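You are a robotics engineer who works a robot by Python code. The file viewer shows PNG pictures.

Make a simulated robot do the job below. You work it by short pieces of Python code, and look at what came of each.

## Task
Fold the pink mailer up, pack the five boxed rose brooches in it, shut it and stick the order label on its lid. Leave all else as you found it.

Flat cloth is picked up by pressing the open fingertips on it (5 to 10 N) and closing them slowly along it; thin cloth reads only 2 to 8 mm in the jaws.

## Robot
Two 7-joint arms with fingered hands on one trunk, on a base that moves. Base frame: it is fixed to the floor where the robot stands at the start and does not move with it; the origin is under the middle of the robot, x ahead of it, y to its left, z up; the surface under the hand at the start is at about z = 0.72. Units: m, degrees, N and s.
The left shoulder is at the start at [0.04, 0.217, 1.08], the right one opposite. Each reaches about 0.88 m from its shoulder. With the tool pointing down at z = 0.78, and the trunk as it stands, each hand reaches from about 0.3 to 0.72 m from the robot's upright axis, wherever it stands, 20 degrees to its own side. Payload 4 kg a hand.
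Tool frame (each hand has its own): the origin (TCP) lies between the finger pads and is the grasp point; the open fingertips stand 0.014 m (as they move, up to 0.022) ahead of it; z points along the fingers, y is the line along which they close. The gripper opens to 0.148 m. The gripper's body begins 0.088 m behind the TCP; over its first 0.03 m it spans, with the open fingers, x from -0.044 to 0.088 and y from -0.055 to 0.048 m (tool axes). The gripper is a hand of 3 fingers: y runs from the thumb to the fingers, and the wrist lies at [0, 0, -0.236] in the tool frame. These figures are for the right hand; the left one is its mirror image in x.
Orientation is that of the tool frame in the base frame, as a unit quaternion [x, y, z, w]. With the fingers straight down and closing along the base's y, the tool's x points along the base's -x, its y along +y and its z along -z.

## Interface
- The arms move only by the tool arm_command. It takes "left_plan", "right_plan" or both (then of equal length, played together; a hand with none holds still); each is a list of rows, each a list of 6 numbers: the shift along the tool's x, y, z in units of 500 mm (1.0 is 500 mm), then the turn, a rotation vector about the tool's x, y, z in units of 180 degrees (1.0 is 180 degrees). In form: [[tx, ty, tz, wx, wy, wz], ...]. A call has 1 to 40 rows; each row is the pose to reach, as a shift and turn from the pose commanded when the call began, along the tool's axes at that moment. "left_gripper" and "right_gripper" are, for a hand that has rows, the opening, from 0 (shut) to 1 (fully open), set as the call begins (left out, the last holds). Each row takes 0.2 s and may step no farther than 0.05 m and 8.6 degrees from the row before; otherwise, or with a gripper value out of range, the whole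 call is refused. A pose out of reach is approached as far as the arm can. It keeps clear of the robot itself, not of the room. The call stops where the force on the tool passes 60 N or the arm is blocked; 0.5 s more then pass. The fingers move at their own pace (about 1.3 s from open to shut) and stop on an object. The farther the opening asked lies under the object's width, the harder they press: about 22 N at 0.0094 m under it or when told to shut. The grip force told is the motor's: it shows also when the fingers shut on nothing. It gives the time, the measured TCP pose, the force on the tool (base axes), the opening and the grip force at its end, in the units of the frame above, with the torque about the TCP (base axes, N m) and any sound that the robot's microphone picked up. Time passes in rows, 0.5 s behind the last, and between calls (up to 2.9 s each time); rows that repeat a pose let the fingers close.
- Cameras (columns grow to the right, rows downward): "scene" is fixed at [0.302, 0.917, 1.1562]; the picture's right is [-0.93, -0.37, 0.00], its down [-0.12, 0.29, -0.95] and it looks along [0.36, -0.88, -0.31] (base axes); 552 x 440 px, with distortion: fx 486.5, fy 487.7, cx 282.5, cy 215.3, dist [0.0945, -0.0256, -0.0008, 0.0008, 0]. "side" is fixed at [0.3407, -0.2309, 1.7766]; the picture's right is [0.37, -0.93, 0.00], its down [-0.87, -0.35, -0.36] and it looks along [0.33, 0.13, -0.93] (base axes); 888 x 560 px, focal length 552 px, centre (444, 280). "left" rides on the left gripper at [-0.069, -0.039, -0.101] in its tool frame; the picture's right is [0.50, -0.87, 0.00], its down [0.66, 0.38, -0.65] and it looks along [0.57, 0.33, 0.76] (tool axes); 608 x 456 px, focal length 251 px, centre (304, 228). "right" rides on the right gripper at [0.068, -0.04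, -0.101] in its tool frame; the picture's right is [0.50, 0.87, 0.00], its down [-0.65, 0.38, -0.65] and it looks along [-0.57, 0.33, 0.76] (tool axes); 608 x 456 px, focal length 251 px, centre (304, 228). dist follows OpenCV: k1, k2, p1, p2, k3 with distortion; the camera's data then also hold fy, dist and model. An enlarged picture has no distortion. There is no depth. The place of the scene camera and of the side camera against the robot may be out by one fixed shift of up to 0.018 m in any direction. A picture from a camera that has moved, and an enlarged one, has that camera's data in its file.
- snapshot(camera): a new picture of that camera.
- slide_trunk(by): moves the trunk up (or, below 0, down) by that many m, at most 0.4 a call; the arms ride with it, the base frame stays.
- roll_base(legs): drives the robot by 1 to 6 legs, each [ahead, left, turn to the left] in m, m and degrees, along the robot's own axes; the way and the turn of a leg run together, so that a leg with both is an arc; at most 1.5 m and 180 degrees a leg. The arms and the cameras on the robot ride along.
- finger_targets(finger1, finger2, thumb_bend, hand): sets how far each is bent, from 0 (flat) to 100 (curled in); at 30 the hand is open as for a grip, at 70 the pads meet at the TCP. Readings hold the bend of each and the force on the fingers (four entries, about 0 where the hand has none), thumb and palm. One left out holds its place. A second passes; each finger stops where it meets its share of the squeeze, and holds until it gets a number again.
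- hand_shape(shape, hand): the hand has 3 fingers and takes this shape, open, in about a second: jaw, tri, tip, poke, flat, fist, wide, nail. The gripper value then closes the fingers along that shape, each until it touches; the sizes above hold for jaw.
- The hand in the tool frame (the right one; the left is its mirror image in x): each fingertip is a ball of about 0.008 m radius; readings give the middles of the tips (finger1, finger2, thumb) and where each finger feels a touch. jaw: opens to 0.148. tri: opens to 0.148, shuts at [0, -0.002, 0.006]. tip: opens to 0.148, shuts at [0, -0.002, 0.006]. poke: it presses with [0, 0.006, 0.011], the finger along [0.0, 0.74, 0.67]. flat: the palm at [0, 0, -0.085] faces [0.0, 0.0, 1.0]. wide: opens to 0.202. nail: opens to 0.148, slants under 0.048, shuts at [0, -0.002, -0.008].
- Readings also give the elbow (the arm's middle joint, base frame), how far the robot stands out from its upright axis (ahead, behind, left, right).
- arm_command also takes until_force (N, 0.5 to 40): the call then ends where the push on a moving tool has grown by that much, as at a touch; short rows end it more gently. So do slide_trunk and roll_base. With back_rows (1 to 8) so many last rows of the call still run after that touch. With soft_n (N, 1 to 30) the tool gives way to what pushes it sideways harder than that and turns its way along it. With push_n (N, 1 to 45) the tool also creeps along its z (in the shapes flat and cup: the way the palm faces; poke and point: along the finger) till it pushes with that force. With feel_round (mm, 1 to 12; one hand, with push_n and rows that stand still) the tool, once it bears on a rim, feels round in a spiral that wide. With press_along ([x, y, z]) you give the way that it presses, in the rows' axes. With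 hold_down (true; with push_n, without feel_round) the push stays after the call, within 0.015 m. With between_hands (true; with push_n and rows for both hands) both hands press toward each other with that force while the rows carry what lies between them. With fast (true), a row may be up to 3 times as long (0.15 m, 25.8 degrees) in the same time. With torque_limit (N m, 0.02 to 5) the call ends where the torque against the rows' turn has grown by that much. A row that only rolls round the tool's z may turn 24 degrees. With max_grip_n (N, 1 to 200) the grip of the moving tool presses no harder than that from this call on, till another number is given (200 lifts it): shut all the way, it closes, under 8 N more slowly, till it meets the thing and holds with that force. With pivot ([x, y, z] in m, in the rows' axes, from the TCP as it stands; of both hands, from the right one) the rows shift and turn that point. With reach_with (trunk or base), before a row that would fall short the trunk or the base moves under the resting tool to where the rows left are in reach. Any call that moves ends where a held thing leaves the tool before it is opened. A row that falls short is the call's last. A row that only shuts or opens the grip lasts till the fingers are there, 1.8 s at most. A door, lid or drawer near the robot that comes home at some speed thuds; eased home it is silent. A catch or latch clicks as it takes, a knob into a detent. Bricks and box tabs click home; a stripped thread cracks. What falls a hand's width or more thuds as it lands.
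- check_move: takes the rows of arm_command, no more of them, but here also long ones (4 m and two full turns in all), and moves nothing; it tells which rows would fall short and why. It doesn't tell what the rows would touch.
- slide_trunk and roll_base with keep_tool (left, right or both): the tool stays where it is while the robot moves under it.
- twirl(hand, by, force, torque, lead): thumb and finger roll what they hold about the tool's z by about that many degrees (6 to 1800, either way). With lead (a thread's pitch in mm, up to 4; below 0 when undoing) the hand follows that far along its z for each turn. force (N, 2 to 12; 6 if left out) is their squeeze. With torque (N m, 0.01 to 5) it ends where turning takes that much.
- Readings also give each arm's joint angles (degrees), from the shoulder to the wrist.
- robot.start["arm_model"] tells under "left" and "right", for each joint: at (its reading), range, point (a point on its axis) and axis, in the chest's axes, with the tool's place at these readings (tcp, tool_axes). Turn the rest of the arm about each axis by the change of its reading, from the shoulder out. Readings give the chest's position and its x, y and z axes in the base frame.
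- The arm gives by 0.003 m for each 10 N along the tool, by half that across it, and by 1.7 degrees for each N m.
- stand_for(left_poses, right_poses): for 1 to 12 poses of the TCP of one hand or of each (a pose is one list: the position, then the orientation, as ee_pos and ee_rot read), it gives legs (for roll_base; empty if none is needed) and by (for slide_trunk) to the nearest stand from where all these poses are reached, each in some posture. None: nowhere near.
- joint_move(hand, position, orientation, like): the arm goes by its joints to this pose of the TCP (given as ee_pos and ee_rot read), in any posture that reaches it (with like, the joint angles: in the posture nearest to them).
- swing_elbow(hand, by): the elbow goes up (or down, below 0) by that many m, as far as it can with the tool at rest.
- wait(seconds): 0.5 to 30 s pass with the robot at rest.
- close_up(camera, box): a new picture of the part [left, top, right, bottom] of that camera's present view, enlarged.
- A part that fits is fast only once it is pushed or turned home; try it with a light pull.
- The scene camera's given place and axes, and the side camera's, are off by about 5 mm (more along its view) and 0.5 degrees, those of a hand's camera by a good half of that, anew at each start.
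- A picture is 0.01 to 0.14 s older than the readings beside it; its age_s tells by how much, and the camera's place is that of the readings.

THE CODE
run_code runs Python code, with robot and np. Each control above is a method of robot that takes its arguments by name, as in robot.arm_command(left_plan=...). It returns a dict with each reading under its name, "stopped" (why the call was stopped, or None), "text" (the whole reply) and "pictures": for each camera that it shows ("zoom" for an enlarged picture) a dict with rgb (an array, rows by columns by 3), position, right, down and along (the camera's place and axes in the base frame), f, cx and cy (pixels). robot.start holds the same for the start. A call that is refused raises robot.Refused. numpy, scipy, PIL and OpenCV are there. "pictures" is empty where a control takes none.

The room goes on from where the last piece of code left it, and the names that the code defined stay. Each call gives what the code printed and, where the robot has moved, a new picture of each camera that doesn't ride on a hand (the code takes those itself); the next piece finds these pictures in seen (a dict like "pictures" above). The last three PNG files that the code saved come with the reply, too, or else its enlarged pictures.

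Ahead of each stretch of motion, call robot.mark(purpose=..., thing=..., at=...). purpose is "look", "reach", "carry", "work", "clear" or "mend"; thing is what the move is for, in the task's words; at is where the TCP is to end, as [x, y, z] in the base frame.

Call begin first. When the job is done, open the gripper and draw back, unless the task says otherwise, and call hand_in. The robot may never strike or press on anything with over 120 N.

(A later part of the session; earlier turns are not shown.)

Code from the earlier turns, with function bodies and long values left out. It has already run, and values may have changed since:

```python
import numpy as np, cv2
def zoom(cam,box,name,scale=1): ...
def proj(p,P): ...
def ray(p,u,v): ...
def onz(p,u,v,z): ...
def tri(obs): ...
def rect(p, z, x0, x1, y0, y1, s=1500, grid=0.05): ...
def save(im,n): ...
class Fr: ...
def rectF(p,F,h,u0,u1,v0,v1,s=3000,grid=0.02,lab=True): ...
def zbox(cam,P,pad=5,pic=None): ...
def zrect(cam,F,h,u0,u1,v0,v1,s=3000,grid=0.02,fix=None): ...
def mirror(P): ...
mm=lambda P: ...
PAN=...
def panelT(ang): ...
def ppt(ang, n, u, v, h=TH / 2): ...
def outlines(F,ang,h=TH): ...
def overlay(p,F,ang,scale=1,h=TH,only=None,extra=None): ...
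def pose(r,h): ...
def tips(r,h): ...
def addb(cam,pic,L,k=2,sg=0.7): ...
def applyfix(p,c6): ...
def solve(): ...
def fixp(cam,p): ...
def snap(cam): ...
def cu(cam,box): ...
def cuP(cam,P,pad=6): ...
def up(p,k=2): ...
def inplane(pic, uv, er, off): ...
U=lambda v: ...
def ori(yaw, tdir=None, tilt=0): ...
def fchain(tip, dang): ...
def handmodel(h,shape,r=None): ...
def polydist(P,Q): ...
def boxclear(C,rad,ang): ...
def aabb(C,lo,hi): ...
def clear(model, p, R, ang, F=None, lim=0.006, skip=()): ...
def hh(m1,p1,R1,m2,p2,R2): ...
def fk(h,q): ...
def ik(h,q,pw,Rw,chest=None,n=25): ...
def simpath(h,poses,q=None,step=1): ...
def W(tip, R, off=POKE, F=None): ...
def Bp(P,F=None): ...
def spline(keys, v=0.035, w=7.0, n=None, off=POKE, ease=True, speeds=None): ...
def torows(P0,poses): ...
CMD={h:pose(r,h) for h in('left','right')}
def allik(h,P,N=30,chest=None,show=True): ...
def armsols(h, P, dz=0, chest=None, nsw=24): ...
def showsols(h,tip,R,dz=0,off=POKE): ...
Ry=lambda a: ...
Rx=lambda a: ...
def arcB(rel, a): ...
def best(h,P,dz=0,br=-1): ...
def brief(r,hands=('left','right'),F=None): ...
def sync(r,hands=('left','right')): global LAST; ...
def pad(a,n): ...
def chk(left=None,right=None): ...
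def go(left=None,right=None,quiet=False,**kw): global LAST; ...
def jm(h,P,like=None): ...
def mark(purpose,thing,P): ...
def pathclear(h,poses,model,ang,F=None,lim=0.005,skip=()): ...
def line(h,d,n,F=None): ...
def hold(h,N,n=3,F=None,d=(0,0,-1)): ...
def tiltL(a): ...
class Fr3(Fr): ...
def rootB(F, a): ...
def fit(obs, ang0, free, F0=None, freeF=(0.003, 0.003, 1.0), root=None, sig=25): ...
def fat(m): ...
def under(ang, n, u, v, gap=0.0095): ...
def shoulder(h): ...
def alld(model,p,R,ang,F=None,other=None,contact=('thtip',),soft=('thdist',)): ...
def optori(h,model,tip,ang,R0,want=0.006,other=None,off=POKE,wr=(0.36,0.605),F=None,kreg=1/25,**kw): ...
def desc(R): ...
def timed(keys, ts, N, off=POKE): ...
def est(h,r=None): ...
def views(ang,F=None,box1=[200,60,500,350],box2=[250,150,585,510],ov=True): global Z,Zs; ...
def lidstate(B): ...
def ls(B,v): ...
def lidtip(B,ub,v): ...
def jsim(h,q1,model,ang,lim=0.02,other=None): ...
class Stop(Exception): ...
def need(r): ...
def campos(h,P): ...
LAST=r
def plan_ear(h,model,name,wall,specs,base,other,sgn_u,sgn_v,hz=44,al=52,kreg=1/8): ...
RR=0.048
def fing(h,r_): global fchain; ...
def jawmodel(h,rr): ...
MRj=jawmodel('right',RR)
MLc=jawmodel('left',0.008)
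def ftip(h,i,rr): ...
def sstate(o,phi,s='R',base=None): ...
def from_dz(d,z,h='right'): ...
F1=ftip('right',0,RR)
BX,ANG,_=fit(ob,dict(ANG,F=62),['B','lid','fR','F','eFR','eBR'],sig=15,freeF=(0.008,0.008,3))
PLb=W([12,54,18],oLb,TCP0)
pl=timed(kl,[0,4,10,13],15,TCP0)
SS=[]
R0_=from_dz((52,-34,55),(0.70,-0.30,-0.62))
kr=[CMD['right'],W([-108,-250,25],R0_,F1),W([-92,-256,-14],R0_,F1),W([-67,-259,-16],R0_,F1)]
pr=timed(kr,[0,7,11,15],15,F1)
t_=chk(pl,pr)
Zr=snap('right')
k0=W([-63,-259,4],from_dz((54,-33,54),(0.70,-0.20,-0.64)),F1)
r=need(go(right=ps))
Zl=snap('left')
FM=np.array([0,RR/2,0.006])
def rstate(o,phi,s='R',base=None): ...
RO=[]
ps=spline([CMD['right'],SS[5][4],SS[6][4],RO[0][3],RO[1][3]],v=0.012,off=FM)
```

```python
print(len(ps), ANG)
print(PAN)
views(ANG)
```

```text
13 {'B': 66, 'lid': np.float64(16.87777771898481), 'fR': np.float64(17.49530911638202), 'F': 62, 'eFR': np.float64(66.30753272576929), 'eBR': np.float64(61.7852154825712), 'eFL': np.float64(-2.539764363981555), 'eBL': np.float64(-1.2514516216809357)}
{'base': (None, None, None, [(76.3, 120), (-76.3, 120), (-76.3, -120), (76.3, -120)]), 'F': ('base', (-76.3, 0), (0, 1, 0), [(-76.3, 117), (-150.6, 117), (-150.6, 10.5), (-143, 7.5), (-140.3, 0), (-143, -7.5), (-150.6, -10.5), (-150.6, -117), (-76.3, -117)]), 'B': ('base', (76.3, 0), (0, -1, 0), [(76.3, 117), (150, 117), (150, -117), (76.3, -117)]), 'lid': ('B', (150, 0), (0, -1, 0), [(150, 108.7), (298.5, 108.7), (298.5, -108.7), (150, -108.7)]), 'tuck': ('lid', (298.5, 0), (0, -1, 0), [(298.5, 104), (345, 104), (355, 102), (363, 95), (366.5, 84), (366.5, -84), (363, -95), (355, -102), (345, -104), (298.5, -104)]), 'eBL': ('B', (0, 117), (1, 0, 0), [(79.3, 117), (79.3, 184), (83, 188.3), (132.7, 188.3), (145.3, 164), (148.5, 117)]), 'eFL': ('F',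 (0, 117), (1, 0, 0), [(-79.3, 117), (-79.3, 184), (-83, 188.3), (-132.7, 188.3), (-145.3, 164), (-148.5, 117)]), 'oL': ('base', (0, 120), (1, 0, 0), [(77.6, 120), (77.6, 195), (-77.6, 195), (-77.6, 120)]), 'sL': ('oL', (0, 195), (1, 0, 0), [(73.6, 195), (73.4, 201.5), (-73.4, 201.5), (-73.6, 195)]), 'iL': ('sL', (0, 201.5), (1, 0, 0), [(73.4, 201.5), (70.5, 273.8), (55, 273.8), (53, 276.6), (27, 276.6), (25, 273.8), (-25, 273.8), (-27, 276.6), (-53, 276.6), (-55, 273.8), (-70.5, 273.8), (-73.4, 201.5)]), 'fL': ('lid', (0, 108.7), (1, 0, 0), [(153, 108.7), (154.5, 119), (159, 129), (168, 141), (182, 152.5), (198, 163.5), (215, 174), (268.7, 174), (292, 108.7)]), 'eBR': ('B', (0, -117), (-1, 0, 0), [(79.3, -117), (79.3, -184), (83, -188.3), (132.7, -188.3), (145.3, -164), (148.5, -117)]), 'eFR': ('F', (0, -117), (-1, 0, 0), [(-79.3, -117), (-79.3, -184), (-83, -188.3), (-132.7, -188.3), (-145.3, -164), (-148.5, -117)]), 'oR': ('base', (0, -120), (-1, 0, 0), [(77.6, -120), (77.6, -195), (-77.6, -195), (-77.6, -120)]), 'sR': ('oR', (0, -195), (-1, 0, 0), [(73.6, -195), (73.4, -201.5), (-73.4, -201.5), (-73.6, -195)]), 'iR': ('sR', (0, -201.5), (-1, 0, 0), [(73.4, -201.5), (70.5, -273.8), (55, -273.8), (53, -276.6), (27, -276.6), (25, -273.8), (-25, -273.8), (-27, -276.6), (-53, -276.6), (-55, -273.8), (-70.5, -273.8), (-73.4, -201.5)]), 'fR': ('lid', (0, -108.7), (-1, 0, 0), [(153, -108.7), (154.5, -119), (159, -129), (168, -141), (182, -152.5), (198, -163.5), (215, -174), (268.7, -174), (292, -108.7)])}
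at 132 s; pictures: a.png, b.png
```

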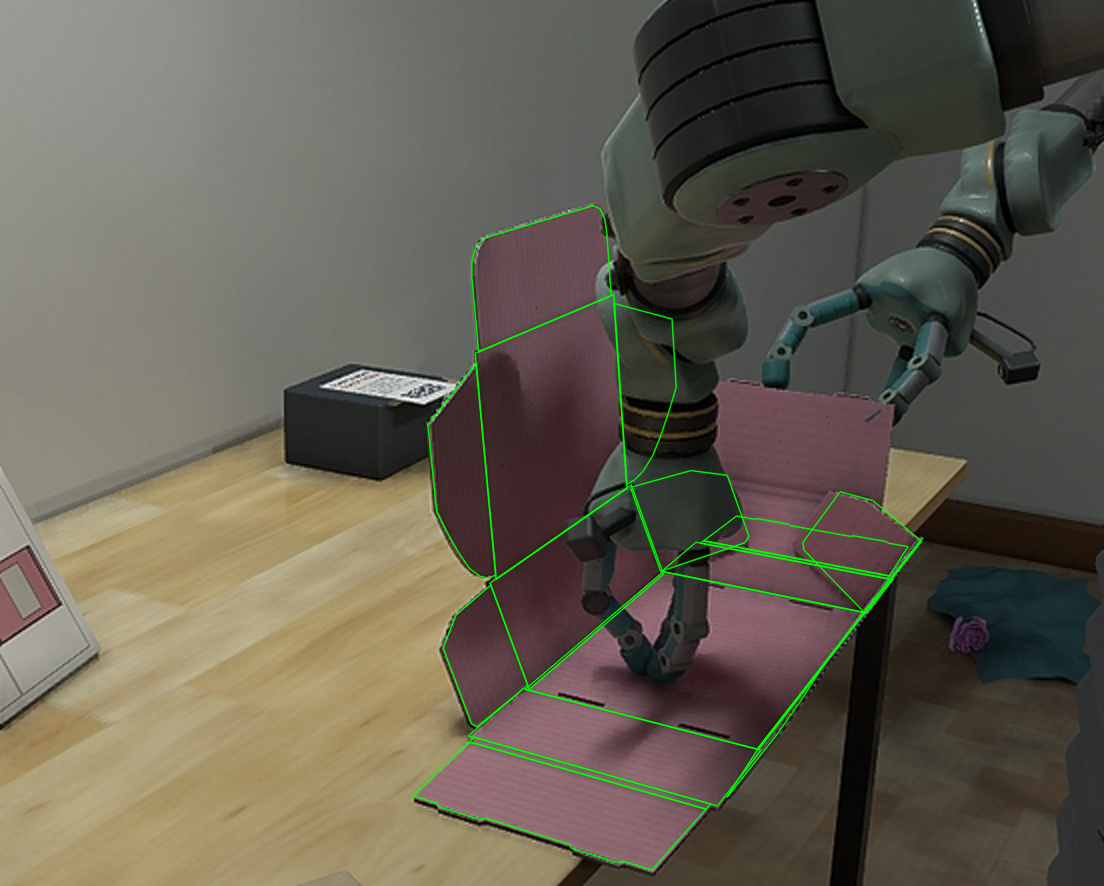

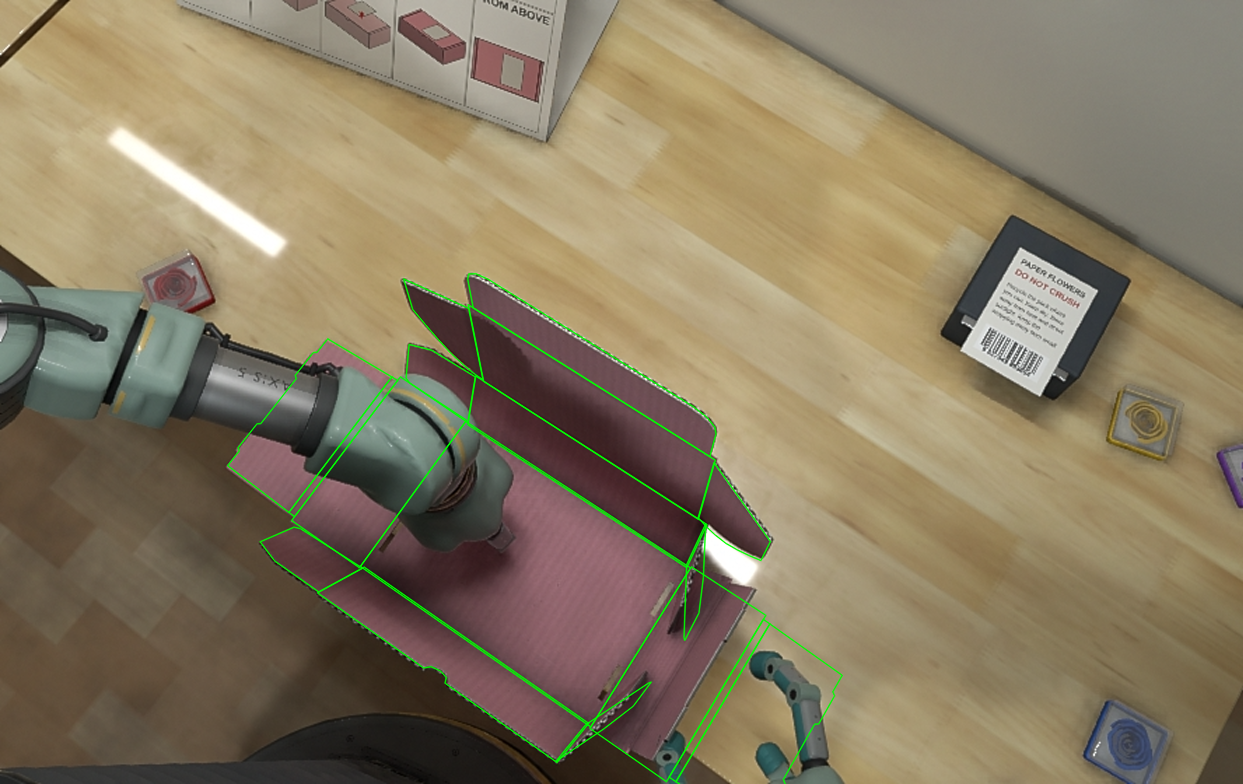

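```python
for P in ps:
    p,R=Bp(P); print((p*1000).round(), desc(R), [ (1000*(p+R@ftip('right',i,RR))).round().astype(int).tolist() for i in range(3)])
print()
for a in RO:
    p,R=Bp(a[3]); print(a[0],a[1] if not isinstance(a[1],dict) else '',(p*1000).round(), desc(R), [ (1000*(p+R@ftip('right',i,RR))).round().astype(int).tolist() for i in range(3)])
print(chk(right=ps))
```

```text
[ -14. -215.  122.] [77, 64, 47] [[-49, -182, 128], [29, -207, 142], [-17, -245, 84]]
[ -13. -207.  125.] [78, 67, 46] [[-48, -176, 132], [31, -197, 143], [-15, -237, 87]]
[ -11. -197.  127.] [80, 72, 44] [[-48, -167, 136], [33, -184, 144], [-14, -227, 90]]
[  -9. -186.  130.] [82, 77, 43] [[-47, -157, 139], [34, -171, 144], [-12, -217, 92]]
[  -8. -175.  131.] [84, 81, 42] [[-47, -148, 141], [36, -158, 144], [-10, -206, 94]]
[  -6. -164.  132.] [86, 83, 41] [[-46, -138, 142], [37, -145, 144], [-8, -196, 96]]
[  -5. -153.  133.] [87, 86, 40] [[-46, -128, 143], [37, -132, 145], [-6, -186, 98]]
[  -4. -142.  134.] [89, 89, 39] [[-45, -118, 144], [38, -120, 144], [-4, -175, 99]]
[  -3. -131.  134.] [90, 90, 37] [[-45, -108, 144], [38, -108, 144], [-3, -165, 100]]
[  -3. -120.  132.] [90, 90, 35] [[-45, -97, 140], [39, -97, 140], [-3, -156, 100]]
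[  -3. -110.  128.] [90, 90, 32] [[-45, -87, 136], [39, -87, 136], [-3, -148, 98]]
[  -3. -104.  124.] [90, 90, 29] [[-45, -80, 131], [39, -80, 131], [-3, -143, 96]]
[  -3. -101.  122.] [90, 90, 28] [[-45, -77, 128], [39, -77, 128], [-3, -140, 94]]

94 25 [  -3. -117.  131.] [90, 90, 34] [[-45, -94, 140], [39, -94, 140], [-3, -154, 99]]
94 45 [  -3. -101.  122.] [90, 90, 28] [[-45, -77, 128], [39, -77, 128], [-3, -140, 94]]
92 68 [ -3. -91. 109.] [90, 90, 20] [[-45, -66, 111], [39, -66, 111], [-3, -134, 87]]
91 90 [ -3. -86.  93.] [90, 90, 12] [[-45, -62, 92], [39, -62, 92], [-3, -132, 77]]
90 112 [ -3. -85.  74.] [90, 90, 6] [[-45, -61, 71], [39, -61, 71], [-3, -133, 63]]
90 125 [ -3. -87.  62.] [90, 90, 2] [[-45, -62, 57], [39, -62, 57], [-3, -134, 54]]
every row is in reach
right fingertips at the last pose, as now bent (base frame): [[0.375, -0.132, 0.847], [0.456, -0.148, 0.847], [0.404, -0.202, 0.814]]
at 132 s; pictures: scene, side
```

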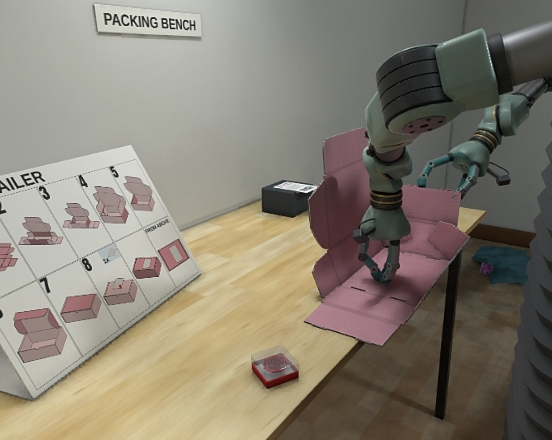

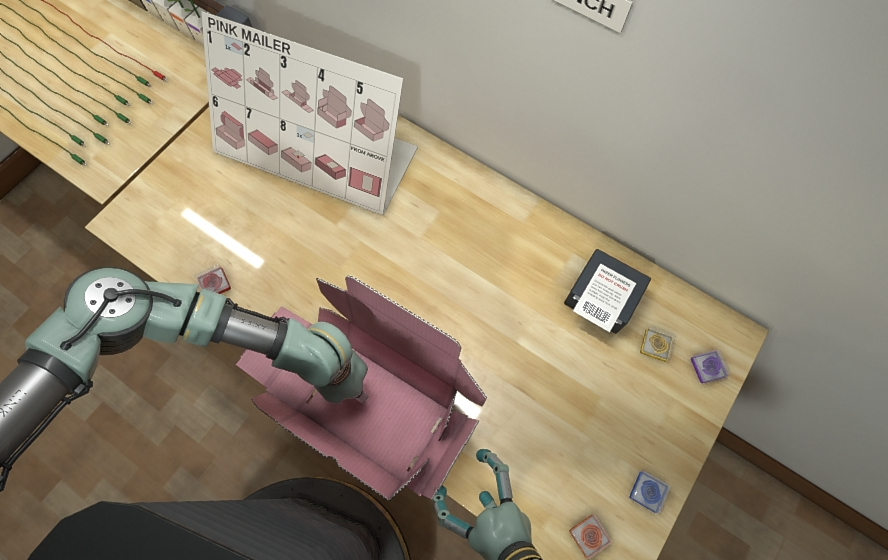

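```python
mark('work','pink mailer right side wall',ps[-1]); r=go(right=ps)
A=rstate(94,45)
views(A)
```

```text
t 135.0 stopped: None chest z 1.2278
  left thumb [19.5 57.3 13.8] tcp [13.1 55.2 18.8] F [-2.3  1.6 19.5] ff [0.0, 0.0, 0.0, 0.0, 0.0, 0.0] q [73, 7, -115, 80, 96, -68, -73] w 0.0 err 1.2 0.0
  right thumb [  -3.8 -136.5   94. ] tcp [ -4.5 -97.3 121.4] F [ 0.5 -1.8  1.5] ff [2.1, 0.0, 0.0, 0.0, 0.0, 0.0] q [87, 51, -123, 117, 86, -37, -2] w 0.0793 err 3.7 0.3
  > right joints allow a turn about the tool's z of: [170.0, -180.0]
  + left_still pressing with 20
  + right_touch [[0.0393, 0.0288, 0.0156], None, None]
at 135 s; pictures: scene, side, a.png, b.png
```

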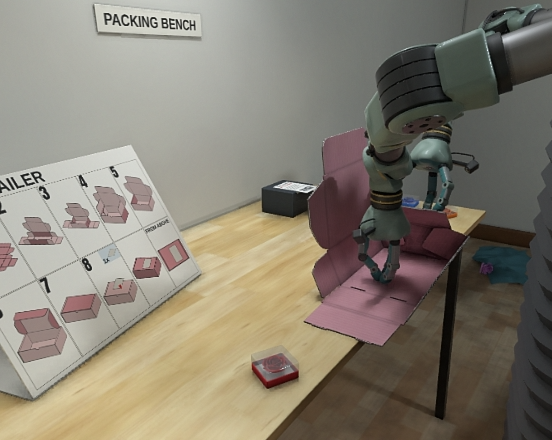

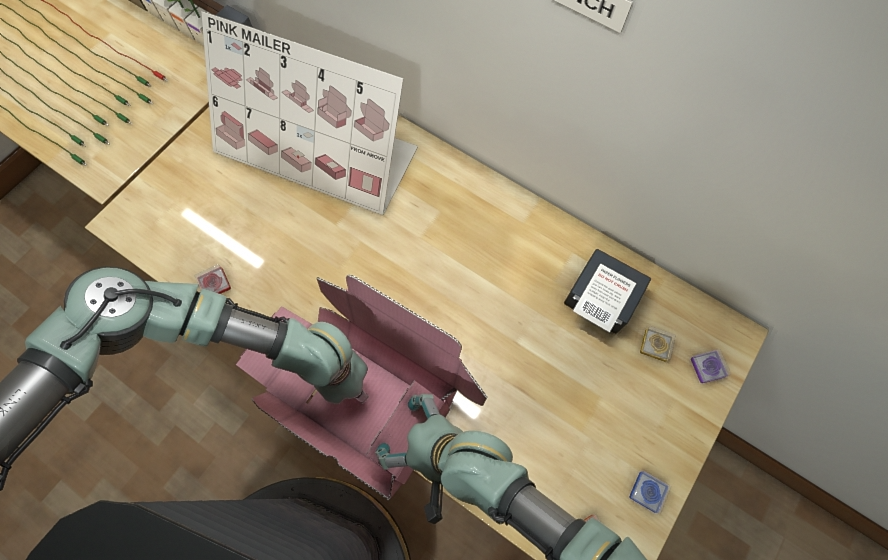

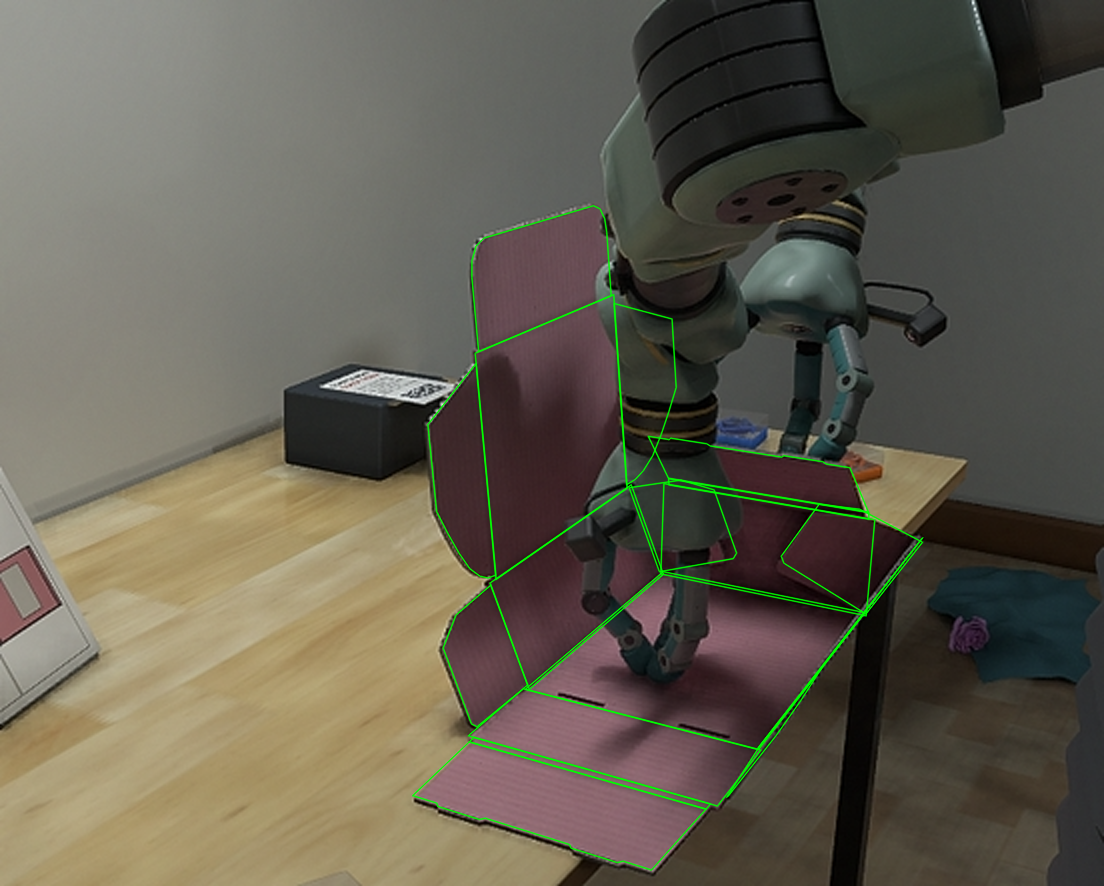

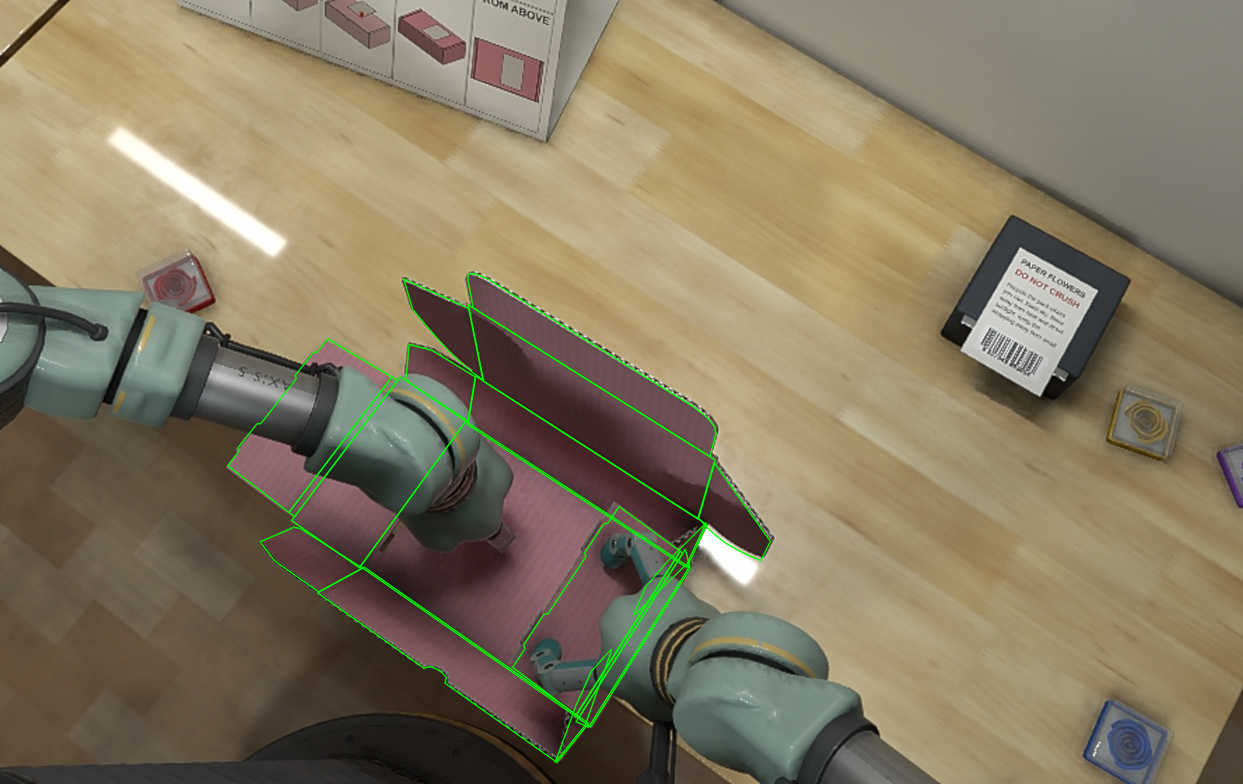

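```python
Z1=cu('scene',[385,175,485,255]); Z2=cu('side',[350,350,500,510]); Hr=snap('right'); Hl=snap('left')
save(np.hstack([up(Z1,1.4),overlay(Z1,BX,A,1.4)]),'a.png'); save(np.hstack([up(Z2,1.4),overlay(Z2,BX,A,1.4)]),'b.png'); save(np.hstack([up(Hl,1.4),up(Hr,1.4)]),'c.png')
print(Z1['rgb'].shape,Z2['rgb'].shape)
```

```text
(443, 552, 3) (560, 888, 3)
at 135 s; pictures: a.png, c.png
```

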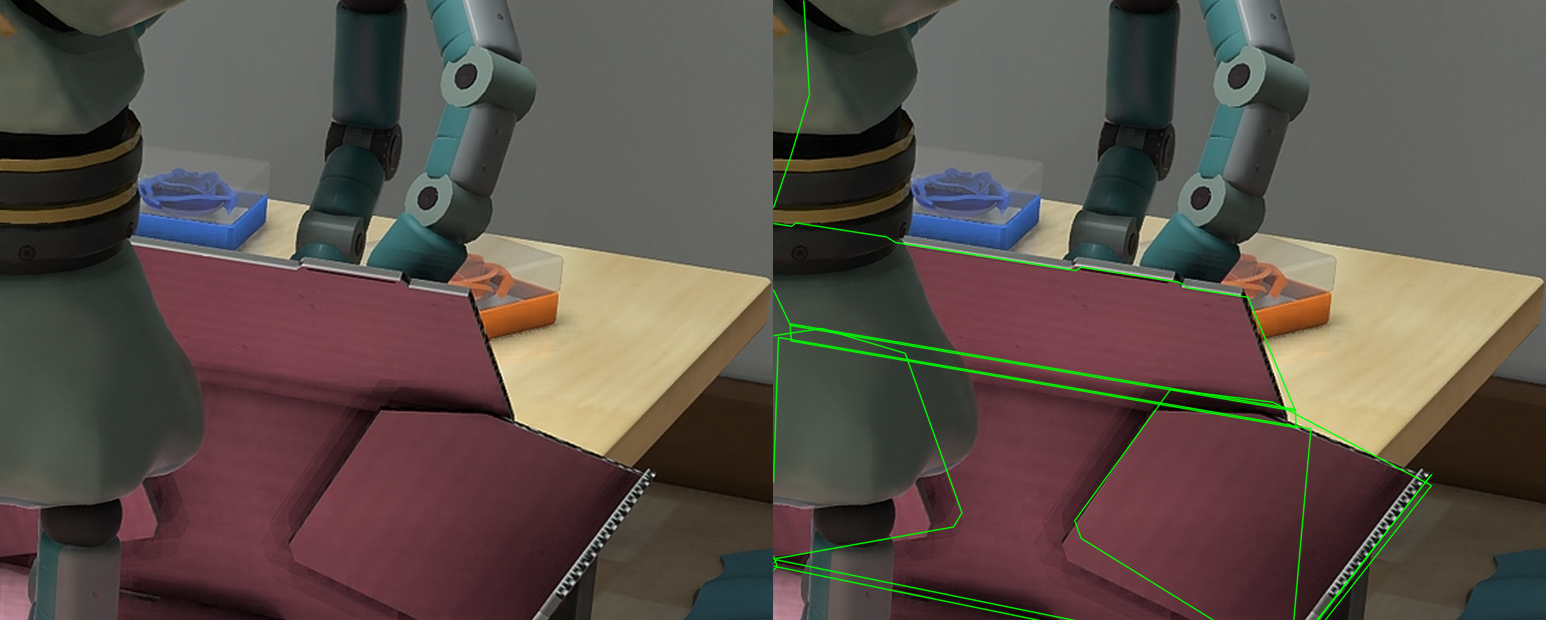

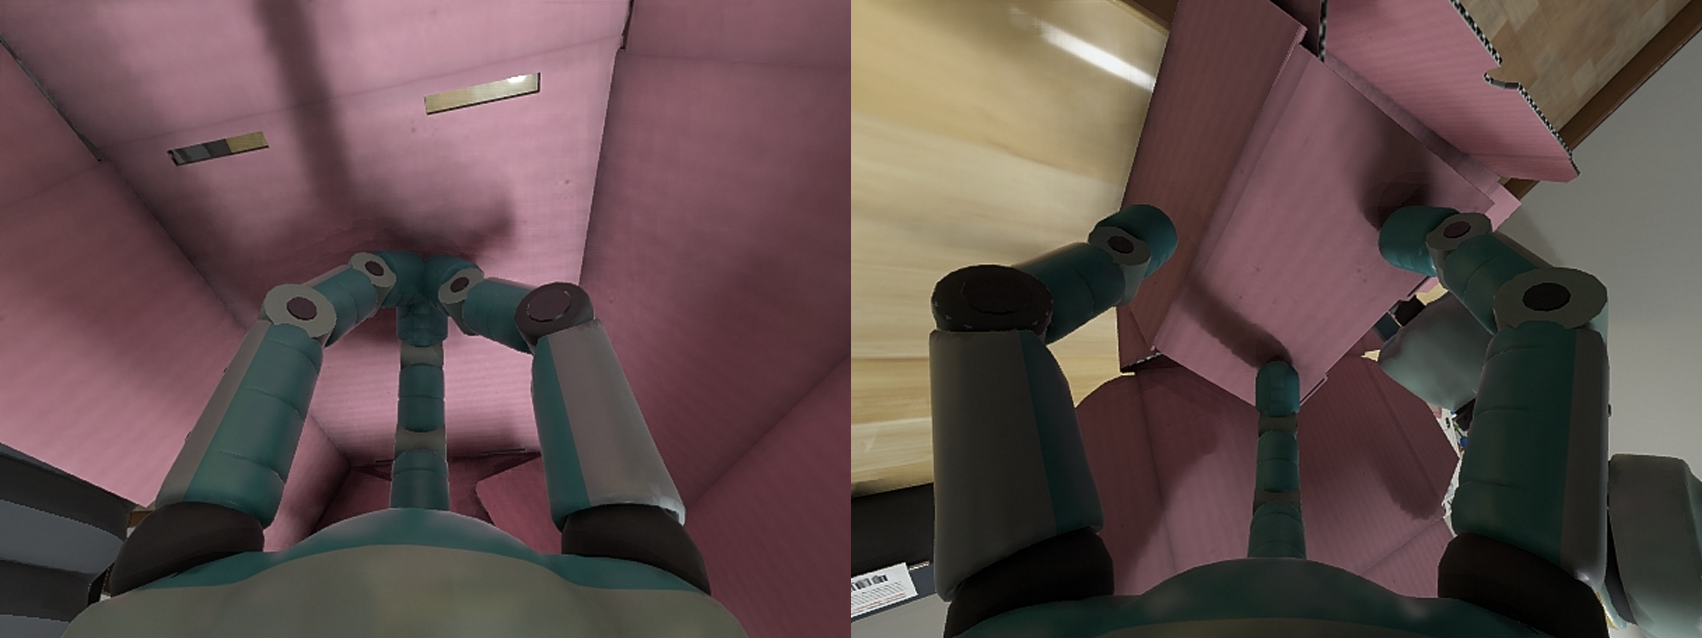

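```python
CMD['right']=est('right')
ps=spline([CMD['right']]+[a[3] for a in RO[2:]],off=FM,v=0.012)
print(len(ps))
mark('work','pink mailer right inner wall',ps[-1]); r=go(right=ps,until_force=7)
T=BX.l(tips(r,'right'))*1000; print(T.round(1))
A=rstate(90,125)
Z1=cu('scene',[365,175,485,275]); Z2=cu('side',[330,370,530,500]); Hr=snap('right'); Hl=snap('left')
save(np.hstack([up(Z1,1.4),overlay(Z1,BX,A,1.4)]),'a.png'); save(overlay(Z2,BX,A,1.4),'b.png'); save(np.hstack([up(Hl,1.4),up(Hr,1.4)]),'c.png')
```

```text
9
t 137.0 stopped: stopped in row 5 (right hand): the force on the tool changed by as much as was asked; the commanded pose now lies on the row's line, as far along as the tool got chest z 1.2278
  left thumb [19.5 57.3 13.8] tcp [13.1 55.2 18.8] F [-1.2  1.2 18.9] ff [0.0, 0.0, 0.0, 0.0, 0.1, 0.1] q [73, 7, -115, 80, 96, -68, -73] w 0.0 err 1.2 0.0
  right thumb [  -2.9 -131.4   84.2] tcp [ -3.3 -87.5 103.1] F [-1.6 -0.6  2.6] ff [0.6, 2.1, 0.0, 0.1, 0.0, 0.0] q [89, 41, -125, 115, 85, -49, 13] w 0.0792 err 0.0 0.0
  > right joints allow a turn about the tool's z of: [160.0, -190.0]
  > stopped in row 5 (right hand): the force on the tool changed by as much as was asked; the commanded pose now lies on the row's line, as far along as the tool got
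  + left_still pressing with 20
  + right_touch [[0.0403, 0.0262, 0.0159], [-0.044, 0.0208, 0.0151], None]
[[ -44.5  -64.8  104.8]
 [  38.1  -62.1  103.5]
 [  -2.9 -131.4   84.2]]
at 137 s; pictures: scene, side, a.png, b.png, c.png
```

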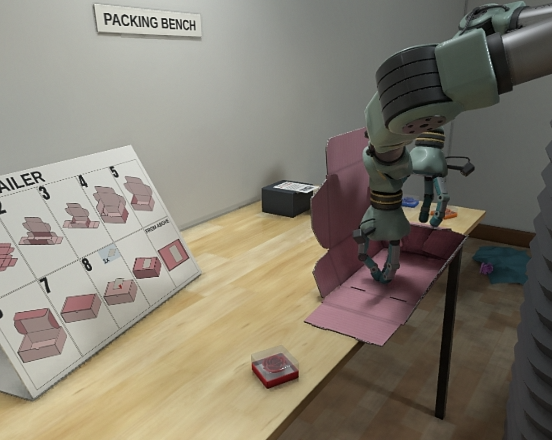

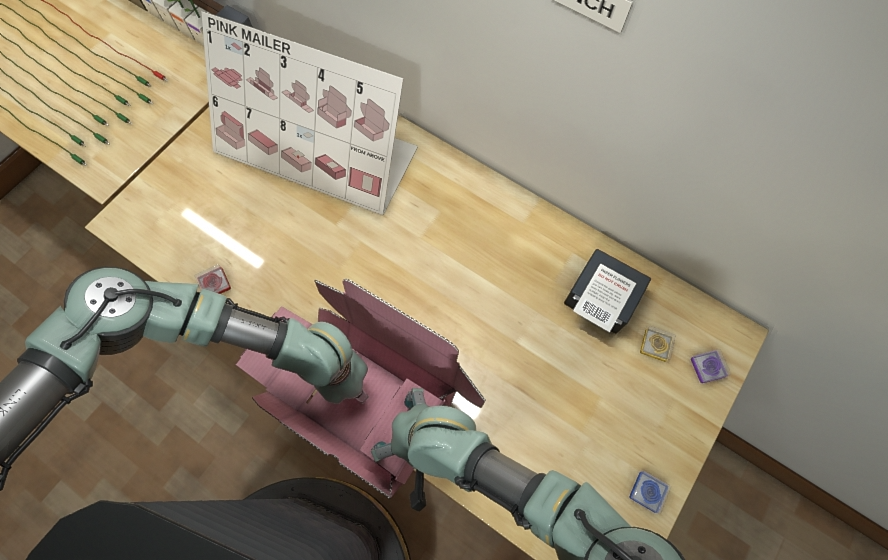

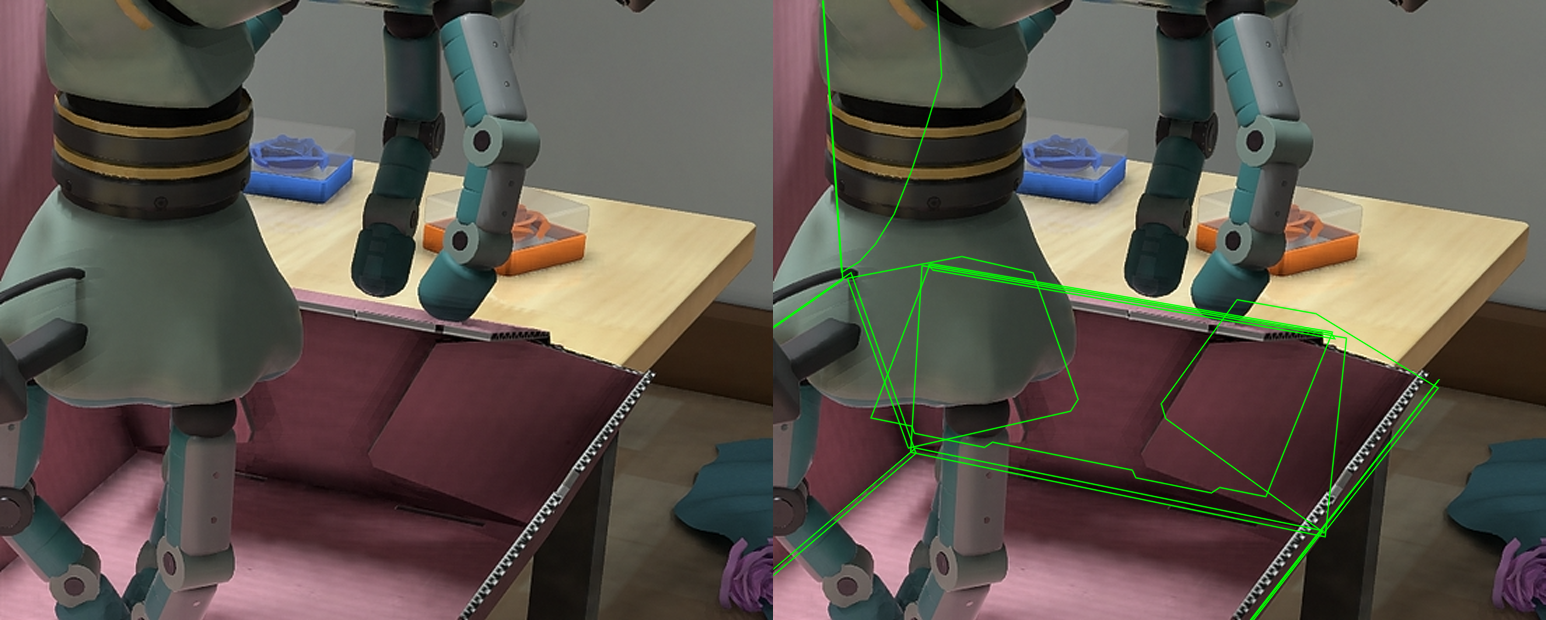

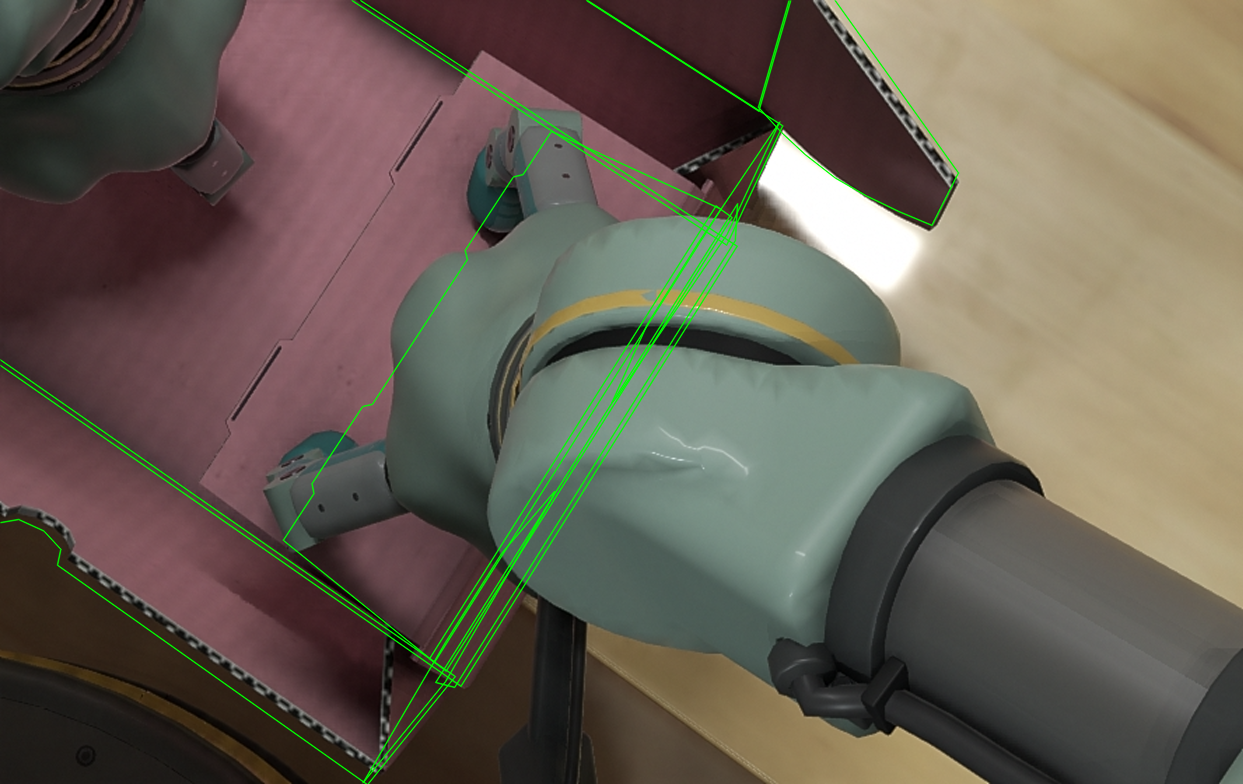

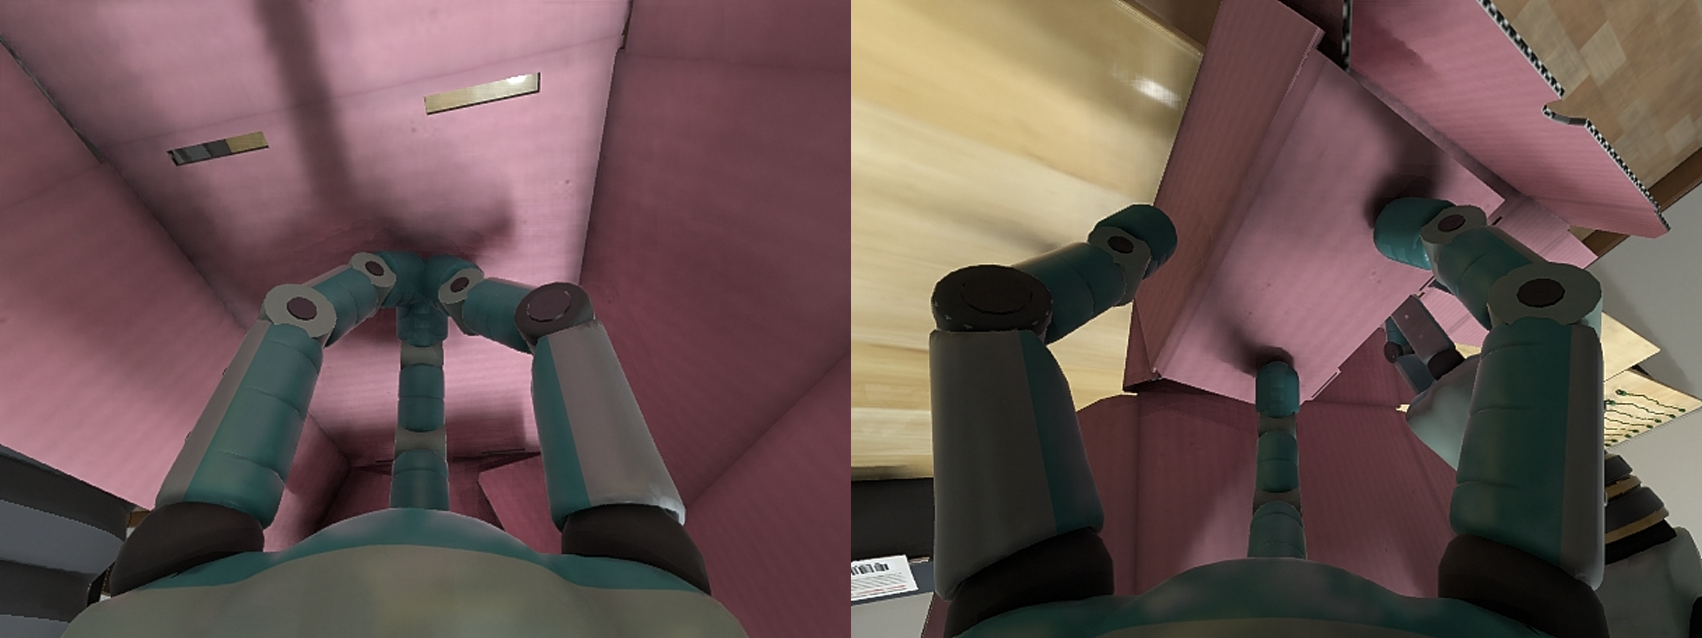

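```python
obs=[(Z2,1.4,'iR',70.5,-273.8,0,483,51),(Z2,1.4,'iR',-70.5,-273.8,0,201,484),(Z2,1.4,'iR',53,-276.6,0,441,97),(Z2,1.4,'iR',-53,-276.6,0,227,420),
(Z2,1.4,'oR',-77.6,-195,0,465,687),(Z2,1.4,'F',-150.6,-117,1.5,378,766),(Z2,1.4,'B',150,-117,1.5,776,126),
(Z1,1.4,'iR',-70.5,-273.8,1.5,493,335),(Z1,1.4,'F',-150.6,-117,1.5,648,375),(Z1,1.4,'eFR',-81,-186,3,370,458),(Z1,1.4,'eFR',-132.7,-188.3,3,442,345)]
a0=dict(ANG); a0.update(oR=97,sR=20,iR=50,eFR=105,eBR=105)
F_,a1,_=fit(obs,a0,['oR','sR','iR','F','B','eFR'],freeF=(0.001,0.001,0.3))
save(np.hstack([up(Z1,1.4),overlay(Z1,F_,a1,1.4)]),'a.png'); save(overlay(Z2,F_,a1,1.4),'b.png'); save(overlay(Hr,F_,a1,2),'c.png')
```

```text
shift [0.5 0.7 0. ] turn 0.48 {'B': 69.5, 'lid': 16.9, 'fR': 17.5, 'F': 66.1, 'eFR': 116.7, 'eBR': 105.0, 'eFL': -2.5, 'eBL': -1.3, 'oR': 96.7, 'sR': 44.5, 'iR': 22.2} res mm [0.5, 0.2, -0.1, 0.1, 0.5, 0.2, 0.5, 0.7, -12.1, -6.0, -0.1, 0.8, 0.0, -0.0, -0.5, 0.2, 1.3, -0.9, 0.7, 1.0, -1.6, -0.8]
at 137 s; pictures: a.png, b.png, c.png
```

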